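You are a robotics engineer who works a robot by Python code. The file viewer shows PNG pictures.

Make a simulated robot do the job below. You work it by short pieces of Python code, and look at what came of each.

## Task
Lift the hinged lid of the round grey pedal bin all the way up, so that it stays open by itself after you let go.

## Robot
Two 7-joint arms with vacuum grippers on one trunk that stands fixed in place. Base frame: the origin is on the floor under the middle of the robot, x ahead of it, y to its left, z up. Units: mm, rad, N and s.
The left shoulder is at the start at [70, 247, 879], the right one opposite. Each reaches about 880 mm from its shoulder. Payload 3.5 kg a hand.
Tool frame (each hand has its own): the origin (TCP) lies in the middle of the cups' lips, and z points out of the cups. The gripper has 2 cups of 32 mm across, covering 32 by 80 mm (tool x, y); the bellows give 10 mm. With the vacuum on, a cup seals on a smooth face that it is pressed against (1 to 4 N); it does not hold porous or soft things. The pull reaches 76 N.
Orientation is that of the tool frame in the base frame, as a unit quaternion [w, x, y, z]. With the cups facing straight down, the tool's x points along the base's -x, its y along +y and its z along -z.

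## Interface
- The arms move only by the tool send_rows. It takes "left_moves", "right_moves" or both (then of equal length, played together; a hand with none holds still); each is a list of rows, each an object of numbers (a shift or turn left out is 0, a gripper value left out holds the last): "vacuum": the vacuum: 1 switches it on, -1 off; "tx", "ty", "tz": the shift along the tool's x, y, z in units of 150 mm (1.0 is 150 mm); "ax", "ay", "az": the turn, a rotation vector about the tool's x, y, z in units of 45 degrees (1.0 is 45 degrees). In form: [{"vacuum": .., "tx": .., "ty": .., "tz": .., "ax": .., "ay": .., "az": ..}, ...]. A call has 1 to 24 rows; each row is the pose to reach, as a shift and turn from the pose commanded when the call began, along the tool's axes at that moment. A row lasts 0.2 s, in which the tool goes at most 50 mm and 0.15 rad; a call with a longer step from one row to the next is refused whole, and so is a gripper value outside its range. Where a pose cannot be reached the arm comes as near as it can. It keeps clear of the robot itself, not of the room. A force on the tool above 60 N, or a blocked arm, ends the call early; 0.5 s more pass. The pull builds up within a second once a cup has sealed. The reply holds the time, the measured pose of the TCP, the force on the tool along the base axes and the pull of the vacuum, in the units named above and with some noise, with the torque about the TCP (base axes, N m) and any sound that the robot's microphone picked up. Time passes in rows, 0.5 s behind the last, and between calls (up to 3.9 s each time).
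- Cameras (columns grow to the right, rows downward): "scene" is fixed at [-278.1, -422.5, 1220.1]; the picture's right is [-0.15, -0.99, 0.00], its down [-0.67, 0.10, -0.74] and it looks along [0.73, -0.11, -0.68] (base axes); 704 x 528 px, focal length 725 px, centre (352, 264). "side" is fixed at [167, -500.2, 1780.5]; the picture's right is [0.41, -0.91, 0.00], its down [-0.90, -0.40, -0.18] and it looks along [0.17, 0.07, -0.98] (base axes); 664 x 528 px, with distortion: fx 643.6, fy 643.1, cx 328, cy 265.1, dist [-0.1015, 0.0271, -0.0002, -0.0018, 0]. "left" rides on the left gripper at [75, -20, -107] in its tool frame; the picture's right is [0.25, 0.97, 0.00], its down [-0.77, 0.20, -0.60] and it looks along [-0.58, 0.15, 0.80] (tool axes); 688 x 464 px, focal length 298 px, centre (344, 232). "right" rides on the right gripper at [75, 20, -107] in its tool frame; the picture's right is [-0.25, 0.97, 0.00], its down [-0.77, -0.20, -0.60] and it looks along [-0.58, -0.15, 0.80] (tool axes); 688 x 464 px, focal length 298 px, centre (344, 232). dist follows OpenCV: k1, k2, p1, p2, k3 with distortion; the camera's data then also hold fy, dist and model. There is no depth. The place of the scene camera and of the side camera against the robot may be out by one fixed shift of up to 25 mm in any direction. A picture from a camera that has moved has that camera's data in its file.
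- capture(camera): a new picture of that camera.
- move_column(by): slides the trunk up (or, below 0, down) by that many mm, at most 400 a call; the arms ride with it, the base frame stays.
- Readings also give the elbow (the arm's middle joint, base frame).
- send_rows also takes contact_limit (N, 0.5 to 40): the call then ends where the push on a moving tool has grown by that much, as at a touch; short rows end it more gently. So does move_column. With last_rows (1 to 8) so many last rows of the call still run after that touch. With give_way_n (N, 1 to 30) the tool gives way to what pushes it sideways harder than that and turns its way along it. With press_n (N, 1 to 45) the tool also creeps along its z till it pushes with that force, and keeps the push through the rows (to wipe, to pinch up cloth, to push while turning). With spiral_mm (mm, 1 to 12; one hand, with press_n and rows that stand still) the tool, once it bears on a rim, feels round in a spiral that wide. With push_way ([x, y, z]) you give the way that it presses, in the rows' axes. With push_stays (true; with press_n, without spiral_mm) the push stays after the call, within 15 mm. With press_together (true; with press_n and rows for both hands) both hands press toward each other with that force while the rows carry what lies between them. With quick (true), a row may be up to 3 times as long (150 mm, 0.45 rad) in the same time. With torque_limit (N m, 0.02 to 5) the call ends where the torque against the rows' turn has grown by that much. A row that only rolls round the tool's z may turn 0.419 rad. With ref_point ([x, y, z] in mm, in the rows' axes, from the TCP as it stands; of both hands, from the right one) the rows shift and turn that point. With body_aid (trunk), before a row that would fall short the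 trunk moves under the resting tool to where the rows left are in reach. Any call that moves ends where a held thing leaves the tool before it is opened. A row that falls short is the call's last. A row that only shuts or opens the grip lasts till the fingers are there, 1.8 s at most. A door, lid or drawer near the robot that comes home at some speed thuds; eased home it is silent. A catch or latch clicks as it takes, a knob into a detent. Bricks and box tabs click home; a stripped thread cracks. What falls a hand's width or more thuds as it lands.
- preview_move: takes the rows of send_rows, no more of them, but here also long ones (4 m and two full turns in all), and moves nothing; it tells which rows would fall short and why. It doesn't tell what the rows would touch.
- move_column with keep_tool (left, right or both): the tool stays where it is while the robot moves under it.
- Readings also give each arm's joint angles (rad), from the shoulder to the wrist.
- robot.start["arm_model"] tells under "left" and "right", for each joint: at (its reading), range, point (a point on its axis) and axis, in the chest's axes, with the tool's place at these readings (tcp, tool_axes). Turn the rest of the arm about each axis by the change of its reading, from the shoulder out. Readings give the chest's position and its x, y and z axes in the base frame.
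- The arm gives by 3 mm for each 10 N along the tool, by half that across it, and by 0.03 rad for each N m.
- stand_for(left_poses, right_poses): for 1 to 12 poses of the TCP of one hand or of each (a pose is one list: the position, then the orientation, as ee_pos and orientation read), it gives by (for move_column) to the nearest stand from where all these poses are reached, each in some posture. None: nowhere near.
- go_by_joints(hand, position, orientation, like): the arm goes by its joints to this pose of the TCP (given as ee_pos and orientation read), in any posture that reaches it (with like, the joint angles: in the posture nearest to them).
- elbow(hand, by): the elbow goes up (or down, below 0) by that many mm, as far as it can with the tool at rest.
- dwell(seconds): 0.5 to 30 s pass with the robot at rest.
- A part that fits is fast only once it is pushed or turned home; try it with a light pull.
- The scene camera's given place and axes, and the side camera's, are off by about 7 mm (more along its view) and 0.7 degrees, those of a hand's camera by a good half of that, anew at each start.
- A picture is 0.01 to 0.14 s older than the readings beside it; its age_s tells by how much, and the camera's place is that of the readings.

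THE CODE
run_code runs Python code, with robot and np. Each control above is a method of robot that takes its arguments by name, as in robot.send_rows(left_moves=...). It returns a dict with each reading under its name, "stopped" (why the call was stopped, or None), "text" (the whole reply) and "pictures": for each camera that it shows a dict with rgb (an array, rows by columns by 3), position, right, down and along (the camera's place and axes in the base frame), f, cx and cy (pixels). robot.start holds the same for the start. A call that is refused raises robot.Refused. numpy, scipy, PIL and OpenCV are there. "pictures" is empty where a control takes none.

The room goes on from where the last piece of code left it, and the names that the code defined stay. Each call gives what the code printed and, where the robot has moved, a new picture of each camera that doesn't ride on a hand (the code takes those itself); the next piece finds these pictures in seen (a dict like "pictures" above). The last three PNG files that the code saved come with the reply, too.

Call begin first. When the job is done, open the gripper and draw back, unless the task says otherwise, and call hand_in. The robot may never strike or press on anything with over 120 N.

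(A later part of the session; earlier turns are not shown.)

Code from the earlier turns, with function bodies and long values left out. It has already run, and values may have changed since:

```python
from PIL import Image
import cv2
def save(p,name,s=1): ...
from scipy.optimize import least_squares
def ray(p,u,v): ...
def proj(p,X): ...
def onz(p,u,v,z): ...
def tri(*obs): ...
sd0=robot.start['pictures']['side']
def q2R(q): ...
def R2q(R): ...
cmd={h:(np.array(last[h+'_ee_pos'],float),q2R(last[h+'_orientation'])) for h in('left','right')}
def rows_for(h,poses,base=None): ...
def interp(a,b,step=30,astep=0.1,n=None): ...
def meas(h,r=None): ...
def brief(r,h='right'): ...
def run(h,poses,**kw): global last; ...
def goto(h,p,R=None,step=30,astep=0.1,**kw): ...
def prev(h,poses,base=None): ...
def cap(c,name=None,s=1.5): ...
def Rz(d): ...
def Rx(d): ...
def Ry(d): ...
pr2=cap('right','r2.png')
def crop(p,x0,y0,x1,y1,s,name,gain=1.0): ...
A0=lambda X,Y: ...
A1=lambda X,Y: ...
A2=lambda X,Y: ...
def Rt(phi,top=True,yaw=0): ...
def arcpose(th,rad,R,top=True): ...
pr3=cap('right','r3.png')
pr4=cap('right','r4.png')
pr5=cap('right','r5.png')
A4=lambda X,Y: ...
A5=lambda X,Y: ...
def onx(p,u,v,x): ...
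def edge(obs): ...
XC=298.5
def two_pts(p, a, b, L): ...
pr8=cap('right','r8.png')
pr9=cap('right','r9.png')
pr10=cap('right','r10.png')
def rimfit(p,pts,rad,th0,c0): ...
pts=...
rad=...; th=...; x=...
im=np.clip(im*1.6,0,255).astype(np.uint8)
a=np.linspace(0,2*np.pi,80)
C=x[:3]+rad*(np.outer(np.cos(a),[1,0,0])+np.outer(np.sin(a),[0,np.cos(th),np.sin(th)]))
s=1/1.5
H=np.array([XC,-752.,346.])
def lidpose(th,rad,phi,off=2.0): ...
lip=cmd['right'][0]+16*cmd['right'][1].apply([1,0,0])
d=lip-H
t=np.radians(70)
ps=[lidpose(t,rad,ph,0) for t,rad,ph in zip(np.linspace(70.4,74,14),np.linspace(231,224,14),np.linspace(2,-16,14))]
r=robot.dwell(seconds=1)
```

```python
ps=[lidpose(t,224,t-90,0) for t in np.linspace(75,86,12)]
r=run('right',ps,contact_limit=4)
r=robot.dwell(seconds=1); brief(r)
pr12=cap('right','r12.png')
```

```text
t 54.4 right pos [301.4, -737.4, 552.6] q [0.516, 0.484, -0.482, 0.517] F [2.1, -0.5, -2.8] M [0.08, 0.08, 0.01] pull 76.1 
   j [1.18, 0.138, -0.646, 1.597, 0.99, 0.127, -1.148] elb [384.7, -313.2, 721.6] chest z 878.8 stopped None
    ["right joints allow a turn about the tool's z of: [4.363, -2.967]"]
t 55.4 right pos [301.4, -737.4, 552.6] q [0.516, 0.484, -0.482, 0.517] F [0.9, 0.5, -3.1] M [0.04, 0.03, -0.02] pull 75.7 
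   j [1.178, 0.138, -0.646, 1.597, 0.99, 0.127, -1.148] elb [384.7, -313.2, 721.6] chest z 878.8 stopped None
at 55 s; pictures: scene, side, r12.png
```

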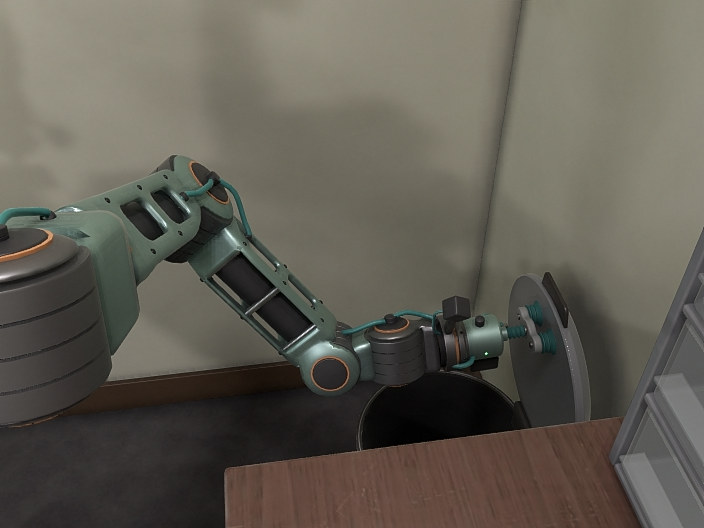

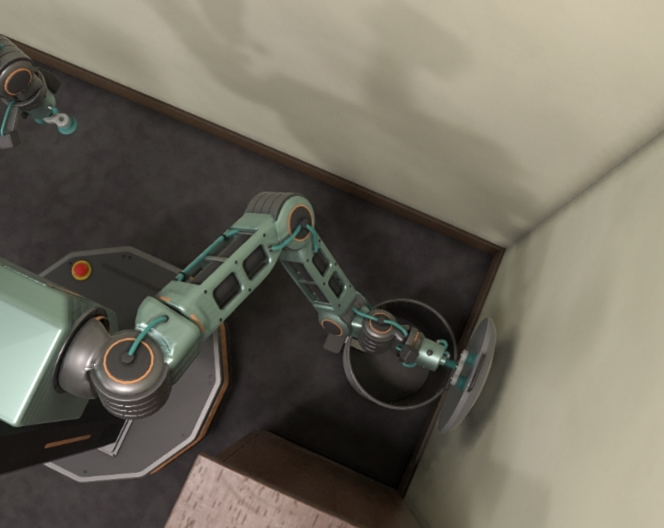

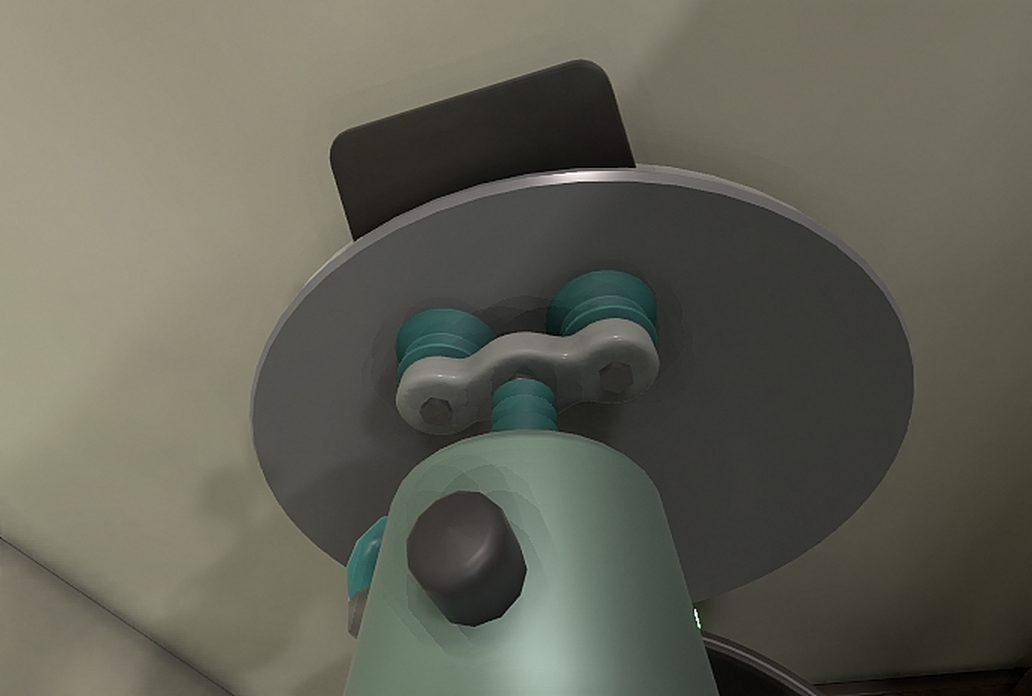

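```python
th=86.
while th<98:
    ps=[lidpose(t,223.4,t-90,0) for t in np.linspace(th+0.4,th+2,5)]
    r=run('right',ps,contact_limit=3)
    th+=2
    st=r['stopped']
    r=robot.dwell(seconds=0.7); last=r
    print('th',th,'F',r['right_contact_force'],'M',r['right_moment'])
    F=np.array(r['right_contact_force'])
    if st or F[1]>1.5 or np.linalg.norm(F)>6: break
pr13=cap('right','r13.png')
```

```text
t 56.6 right pos [300.1, -743.4, 553.4] q [0.509, 0.491, -0.492, 0.508] F [0.5, 0.9, -0.7] M [0.01, 0.03, -0.01] pull 75.4 
   j [1.197, 0.152, -0.653, 1.604, 0.955, 0.157, -1.166] elb [390.1, -319.0, 727.2] chest z 878.8 stopped None
    ["right joints allow a turn about the tool's z of: [4.363, -2.967]"]
th 88.0 F [0.8, -0.5, -0.2] M [0.0, 0.01, 0.01]
t 58.8 right pos [300.8, -750.4, 553.2] q [0.499, 0.502, -0.5, 0.5] F [1.4, 0.1, -0.1] M [0.02, 0.03, -0.02] pull 75.4 
   j [1.22, 0.168, -0.665, 1.611, 0.909, 0.194, -1.189] elb [387.8, -324.8, 737.4] chest z 878.8 stopped None
    ["right joints allow a turn about the tool's z of: [4.363, -2.967]"]
th 90.0 F [0.6, 0.1, 0.0] M [0.02, 0.04, -0.04]
t 60.9 right pos [301.5, -757.2, 552.3] q [0.491, 0.509, -0.508, 0.491] F [1.4, 0.4, -0.9] M [0.09, 0.04, 0.0] pull 75.7 
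   j [1.239, 0.182, -0.675, 1.614, 0.869, 0.222, -1.211] elb [391.8, -329.6, 741.9] chest z 878.8 stopped None
    ["right joints allow a turn about the tool's z of: [4.538, -2.967]"]
th 92.0 F [1.0, 0.2, -1.0] M [0.09, 0.02, -0.01]
t 63.1 right pos [300.4, -762.0, 553.4] q [-0.486, -0.514, 0.514, -0.485] F [0.4, -0.7, -0.5] M [-0.01, -0.03, 0.0] pull 75.3 
   j [1.253, 0.192, -0.682, 1.616, 0.84, 0.241, -1.229] elb [388.6, -334.1, 747.2] chest z 878.8 stopped stopped in row 5 (right hand): the force on the tool changed by as much as was asked; the commanded pose now lies on the row's line, as far along as the tool got
    ["right joints allow a turn about the tool's z of: [4.538, -2.967]", "stopped in row 5 (right hand): the force on the tool changed by as much as was asked; the commanded pose now lies on the row's line, as far along as the tool got"]
!! short/stopped
th 94.0 F [-0.8, 0.6, -1.4] M [0.01, 0.0, 0.02]
at 64 s; pictures: scene, side, r13.png
```

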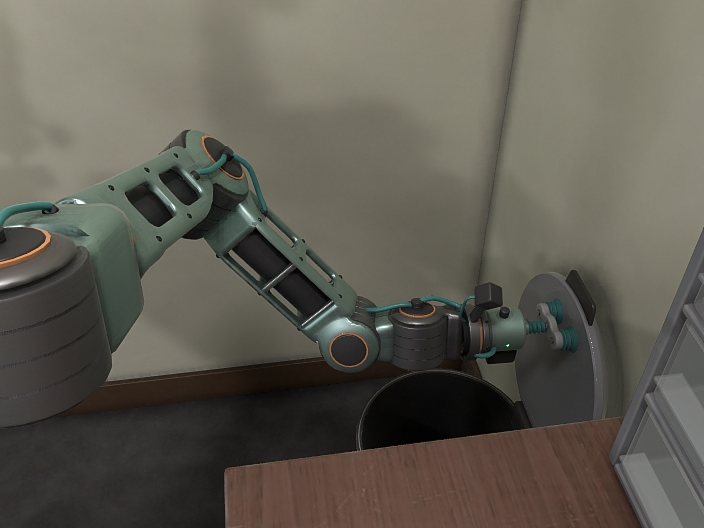

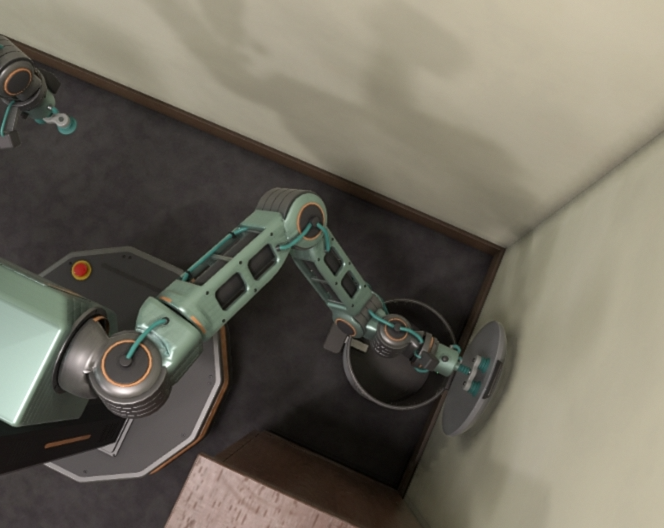

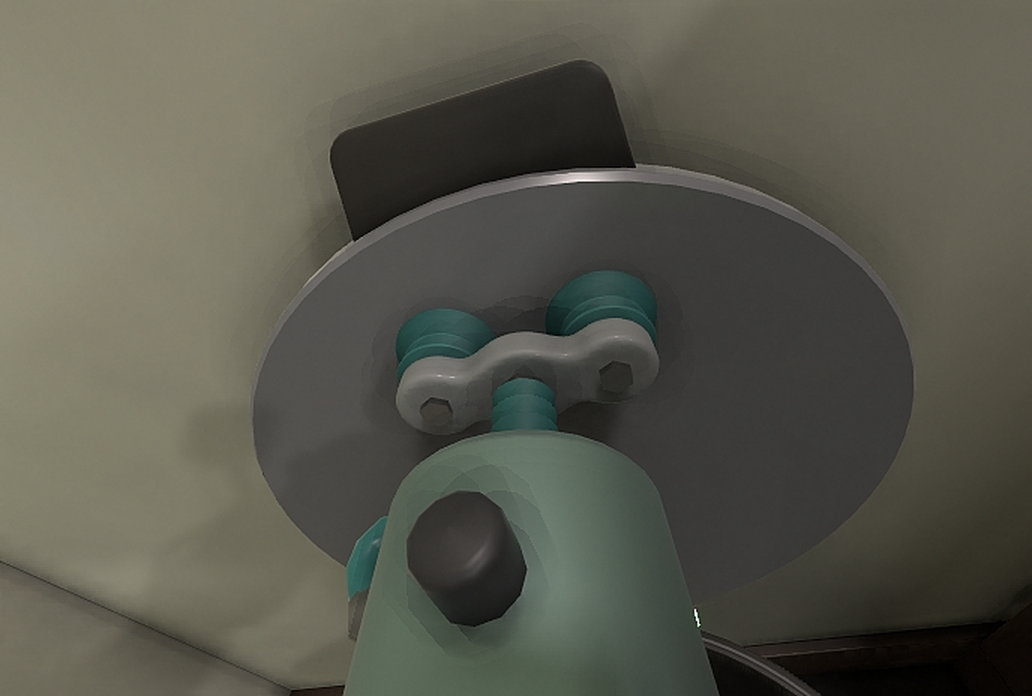

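```python
Hm=H+np.array([0,1.0,-0.3])
def swing(dth,n):
    p0,R0=cmd['right']
    return [(Hm+Rx(a).apply(p0-Hm),Rx(a)*R0) for a in np.linspace(dth/n,dth,n)]
def ang(r):
    z=q2R(r['right_orientation']).apply([0,0,1]); return 90+np.degrees(np.arctan2(-z[2],-z[1]))
for k in range(6):
    r=run('right',swing(1,3),contact_limit=4)
    st=r['stopped']
    r=robot.dwell(seconds=1); last=r
    print('ANG',round(ang(r),2),'F',r['right_contact_force'],'M',r['right_moment'])
    F=np.array(r['right_contact_force'])
    if st or F[1]>1.5 or np.linalg.norm(F)>6: break
pr14=cap('right','r14.png')
```

```text
t 64.9 right pos [300.4, -762.1, 553.4] q [0.484, 0.516, -0.515, 0.484] F [-0.6, -0.3, -0.8] M [-0.23, -0.03, -0.02] pull 75.3 
   j [1.257, 0.192, -0.684, 1.62, 0.834, 0.246, -1.232] elb [393.7, -333.7, 750.8] chest z 878.8 stopped stopped in row 3 (right hand): the force on the tool changed by as much as was asked; the commanded pose now lies on the row's line, as far along as the tool got
    ["right joints allow a turn about the tool's z of: [4.538, -2.967]", "stopped in row 3 (right hand): the force on the tool changed by as much as was asked; the commanded pose now lies on the row's line, as far along as the tool got"]
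!! short/stopped
ANG 93.67 F [0.5, -0.6, -1.6] M [-0.2, 0.03, -0.01]
at 66 s; pictures: scene, side, r14.png
```

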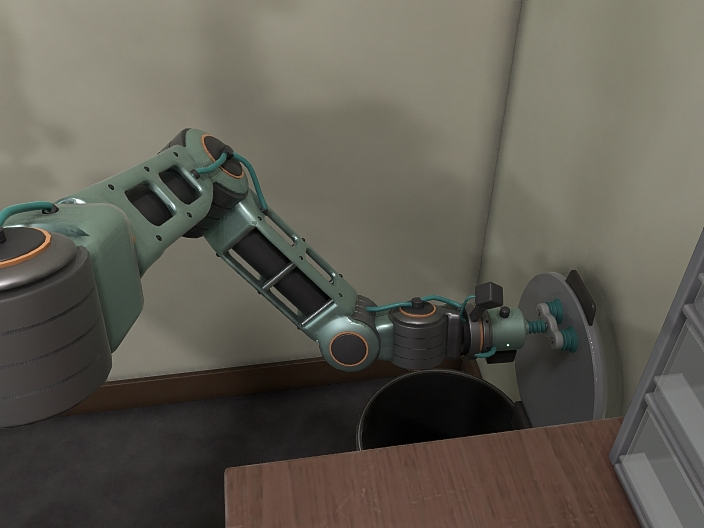

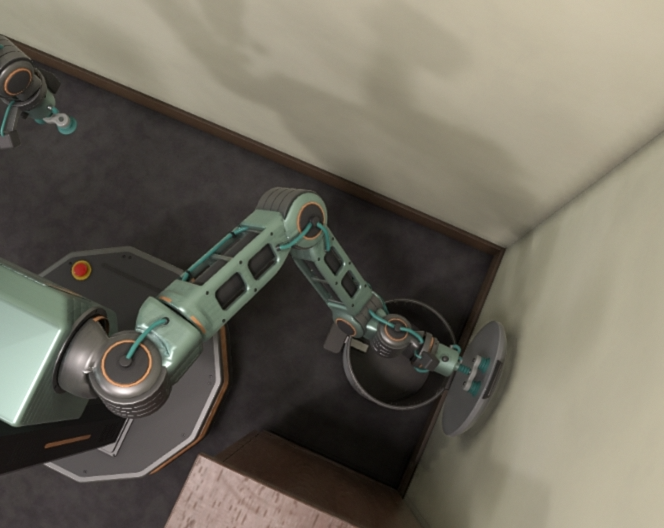

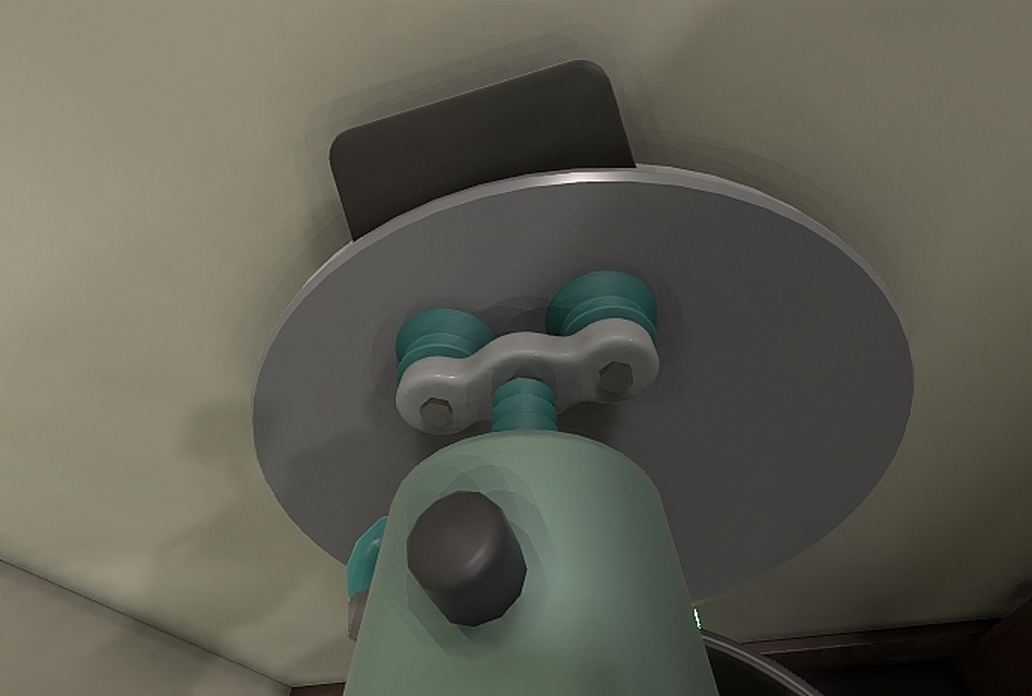

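```python
r=robot.send_rows(right_moves=[{'vacuum':-1}]+[{}]*5); last=r; brief(r)
r=robot.dwell(seconds=1); last=r; brief(r)
p0,R0=cmd['right']
if r['right_pull']<1:
    r=goto('right',p0+[0,12,0.7],step=1.5,contact_limit=3)
    r=goto('right',p0+[0,50,3],step=8)
    r=robot.dwell(seconds=3); last=r; brief(r)
pr15=cap('right','r15.png')
```

```text
t 67.8 right pos [300.5, -762.0, 553.2] q [-0.482, -0.517, 0.518, -0.482] F [-0.1, 0.3, 0.3] M [-0.01, -0.01, 0.01] pull 0.1 
   j [1.264, 0.192, -0.684, 1.627, 0.826, 0.253, -1.236] elb [391.2, -334.5, 751.1] chest z 878.8 stopped None
    ["right joints allow a turn about the tool's z of: [4.538, -2.967]"]
t 68.8 right pos [300.5, -762.0, 553.2] q [-0.482, -0.517, 0.518, -0.482] F [0.6, -0.4, 0.1] M [0.02, 0.0, 0.02] pull 0.1 
   j [1.264, 0.192, -0.684, 1.627, 0.826, 0.253, -1.236] elb [391.2, -334.5, 751.1] chest z 878.8 stopped None
t 71.1 right pos [300.8, -751.1, 554.1] q [0.481, 0.518, -0.518, 0.482] F [-1.0, -1.0, -0.1] M [0.02, -0.01, 0.01] pull 0.1 
   j [1.272, 0.169, -0.674, 1.662, 0.841, 0.253, -1.215] elb [393.8, -327.2, 752.4] chest z 878.8 stopped None
    ["right joints allow a turn about the tool's z of: [4.538, -2.967]"]
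t 72.6 right pos [300.0, -713.3, 557.3] q [-0.481, -0.517, 0.518, -0.482] F [-0.3, 0.2, -0.8] M [0.0, -0.02, 0.0] pull 0.0 
   j [1.299, 0.093, -0.632, 1.765, 0.894, 0.236, -1.152] elb [404.0, -297.4, 758.3] chest z 878.8 stopped None
    ["right joints allow a turn about the tool's z of: [4.363, -2.793]"]
t 75.6 right pos [300.0, -713.5, 557.3] q [-0.481, -0.518, 0.518, -0.482] F [-0.2, 0.0, 0.0] M [0.03, 0.01, 0.02] pull 0.2 
   j [1.297, 0.093, -0.632, 1.765, 0.894, 0.236, -1.152] elb [404.0, -297.4, 758.3] chest z 878.8 stopped None
at 76 s; pictures: scene, side, r15.png
```

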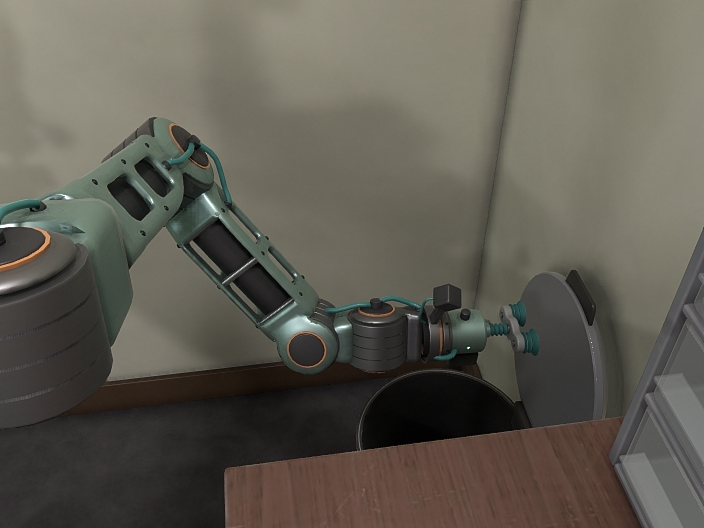

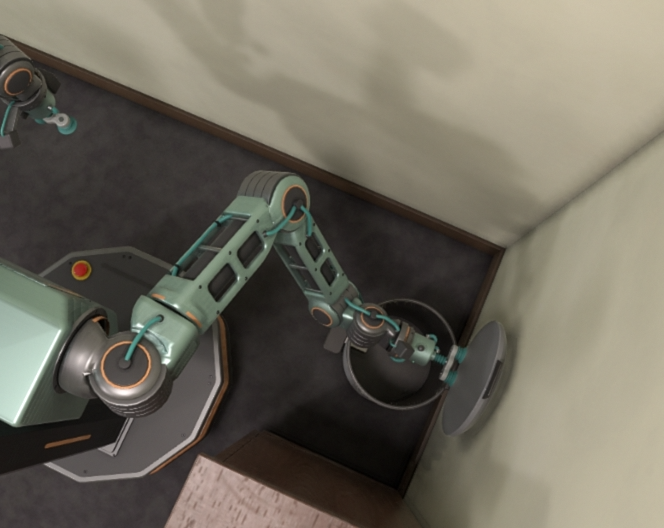

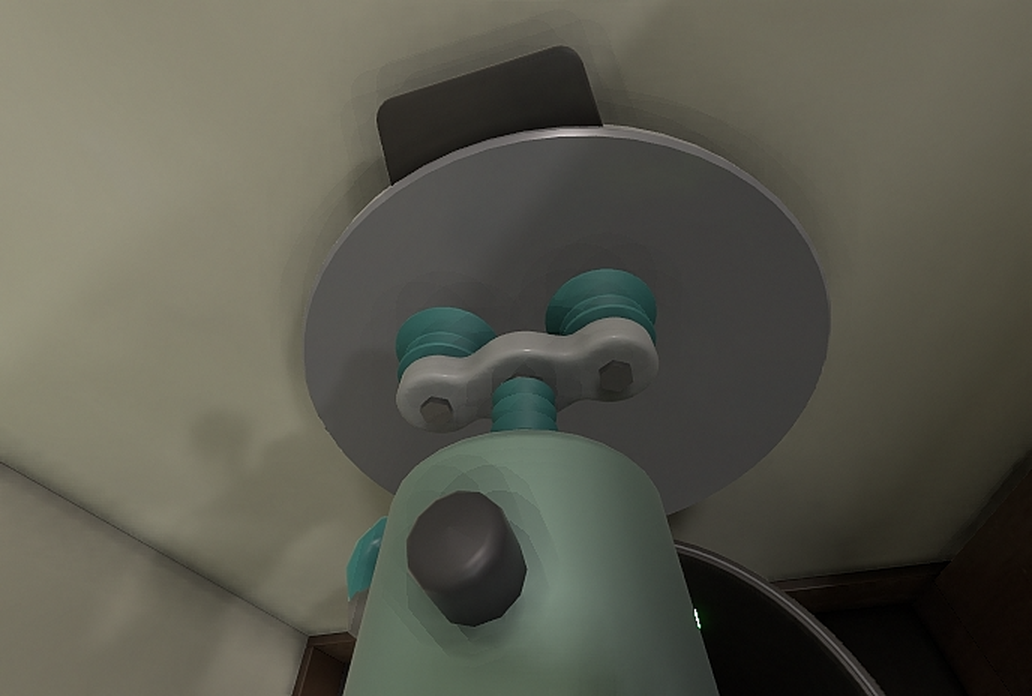

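```python
scA=seen['scene']
r=goto('right',[300,-560,600],Rt(20),step=20,astep=0.06)
r=goto('right',[320,-450,640],Rt(60),step=20,astep=0.06)
r=robot.dwell(seconds=15); last=r; brief(r)
scB=cap('scene'); sdB=cap('side')
def g(p,b): x0,y0,x1,y1=b; return cv2.cvtColor(p['rgb'][y0:y1,x0:x1],cv2.COLOR_RGB2GRAY).astype(np.float32)
print('lid shift px',cv2.phaseCorrelate(g(scA,(556,255,630,400)),g(scB,(556,255,630,400))))
a=np.hstack([sd0['rgb'][270:450,300:520],sdB['rgb'][270:450,300:520]])
Image.fromarray(a).resize((a.shape[1]*3,a.shape[0]*3),Image.BICUBIC).save('a.png')
a=np.hstack([scA['rgb'][250:460,340:640],scB['rgb'][250:460,340:640]])
Image.fromarray(a).resize((a.shape[1]*2,a.shape[0]*2),Image.BICUBIC).save('b.png')
```

```text
t 77.6 right pos [298.2, -561.6, 601.2] q [0.4, 0.583, -0.582, 0.402] F [0.3, -0.2, 0.2] M [-0.01, -0.01, 0.02] pull 0.0 
   j [1.677, -0.188, -0.447, 2.293, 0.785, 0.321, -1.105] elb [423.9, -193.5, 890.4] chest z 878.8 stopped None
    ["right joints allow a turn about the tool's z of: [4.014, -1.92]"]
t 80.5 right pos [318.0, -452.9, 643.0] q [-0.179, -0.684, 0.684, -0.181] F [0.5, 0.4, -1.1] M [-0.03, -0.03, -0.05] pull 0.0 
   j [2.424, 0.035, -0.344, 2.489, 0.3, 0.182, -1.806] elb [326.5, -270.0, 1130.7] chest z 878.8 stopped None
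    ["right joints allow a turn about the tool's z of: [4.712, -1.047]"]
t 95.5 right pos [318.0, -452.9, 643.1] q [-0.179, -0.683, 0.685, -0.181] F [-0.2, -0.4, 1.5] M [0.03, -0.02, 0.01] pull 0.1 
   j [2.424, 0.035, -0.344, 2.489, 0.3, 0.182, -1.805] elb [326.5, -270.0, 1130.7] chest z 878.8 stopped None
lid shift px ((0.4929486242699568, 0.033034096040225336), 0.9767499768575033)
at 95 s; pictures: scene, side, a.png, b.png
```

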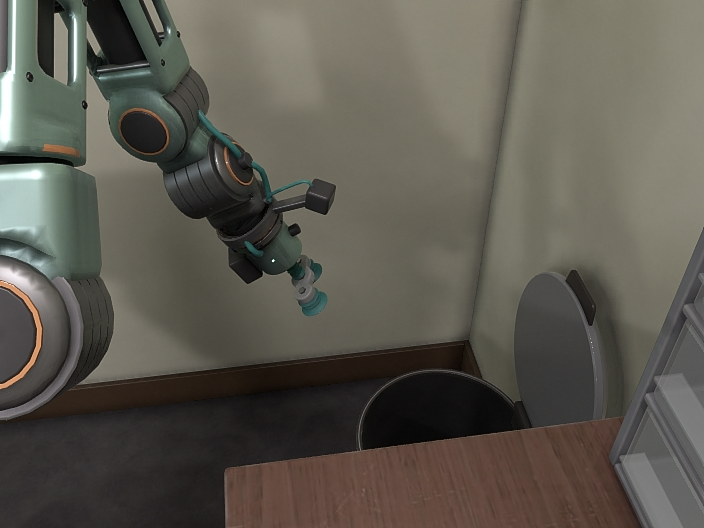

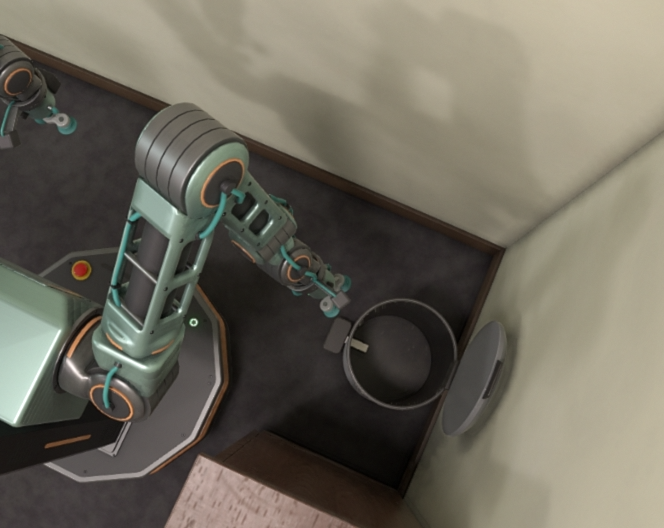

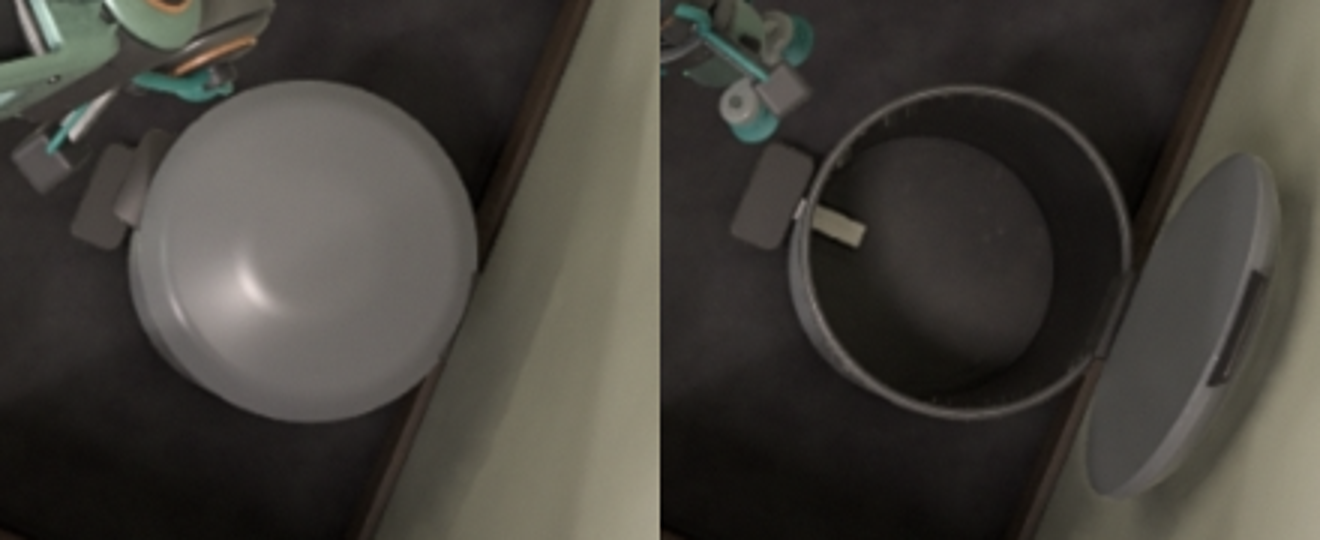

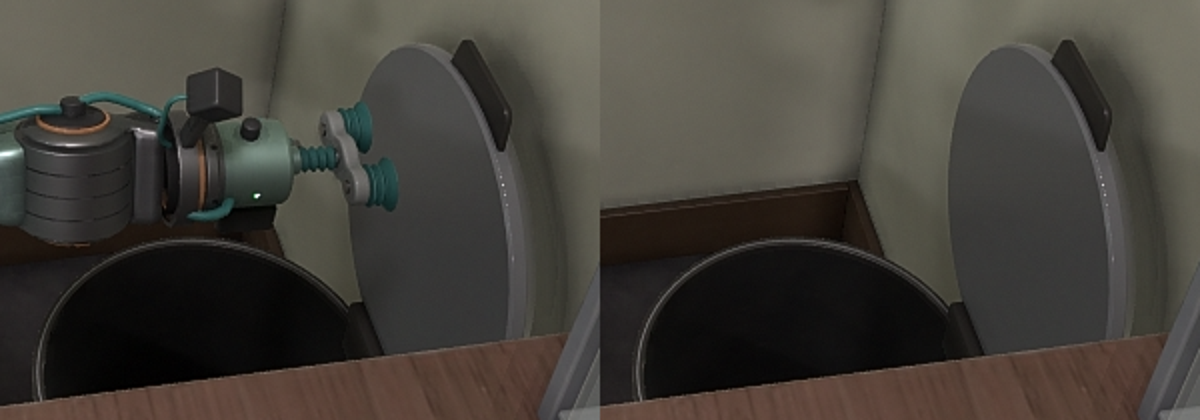

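Request:
hand_in()

```text
Handed in.
```

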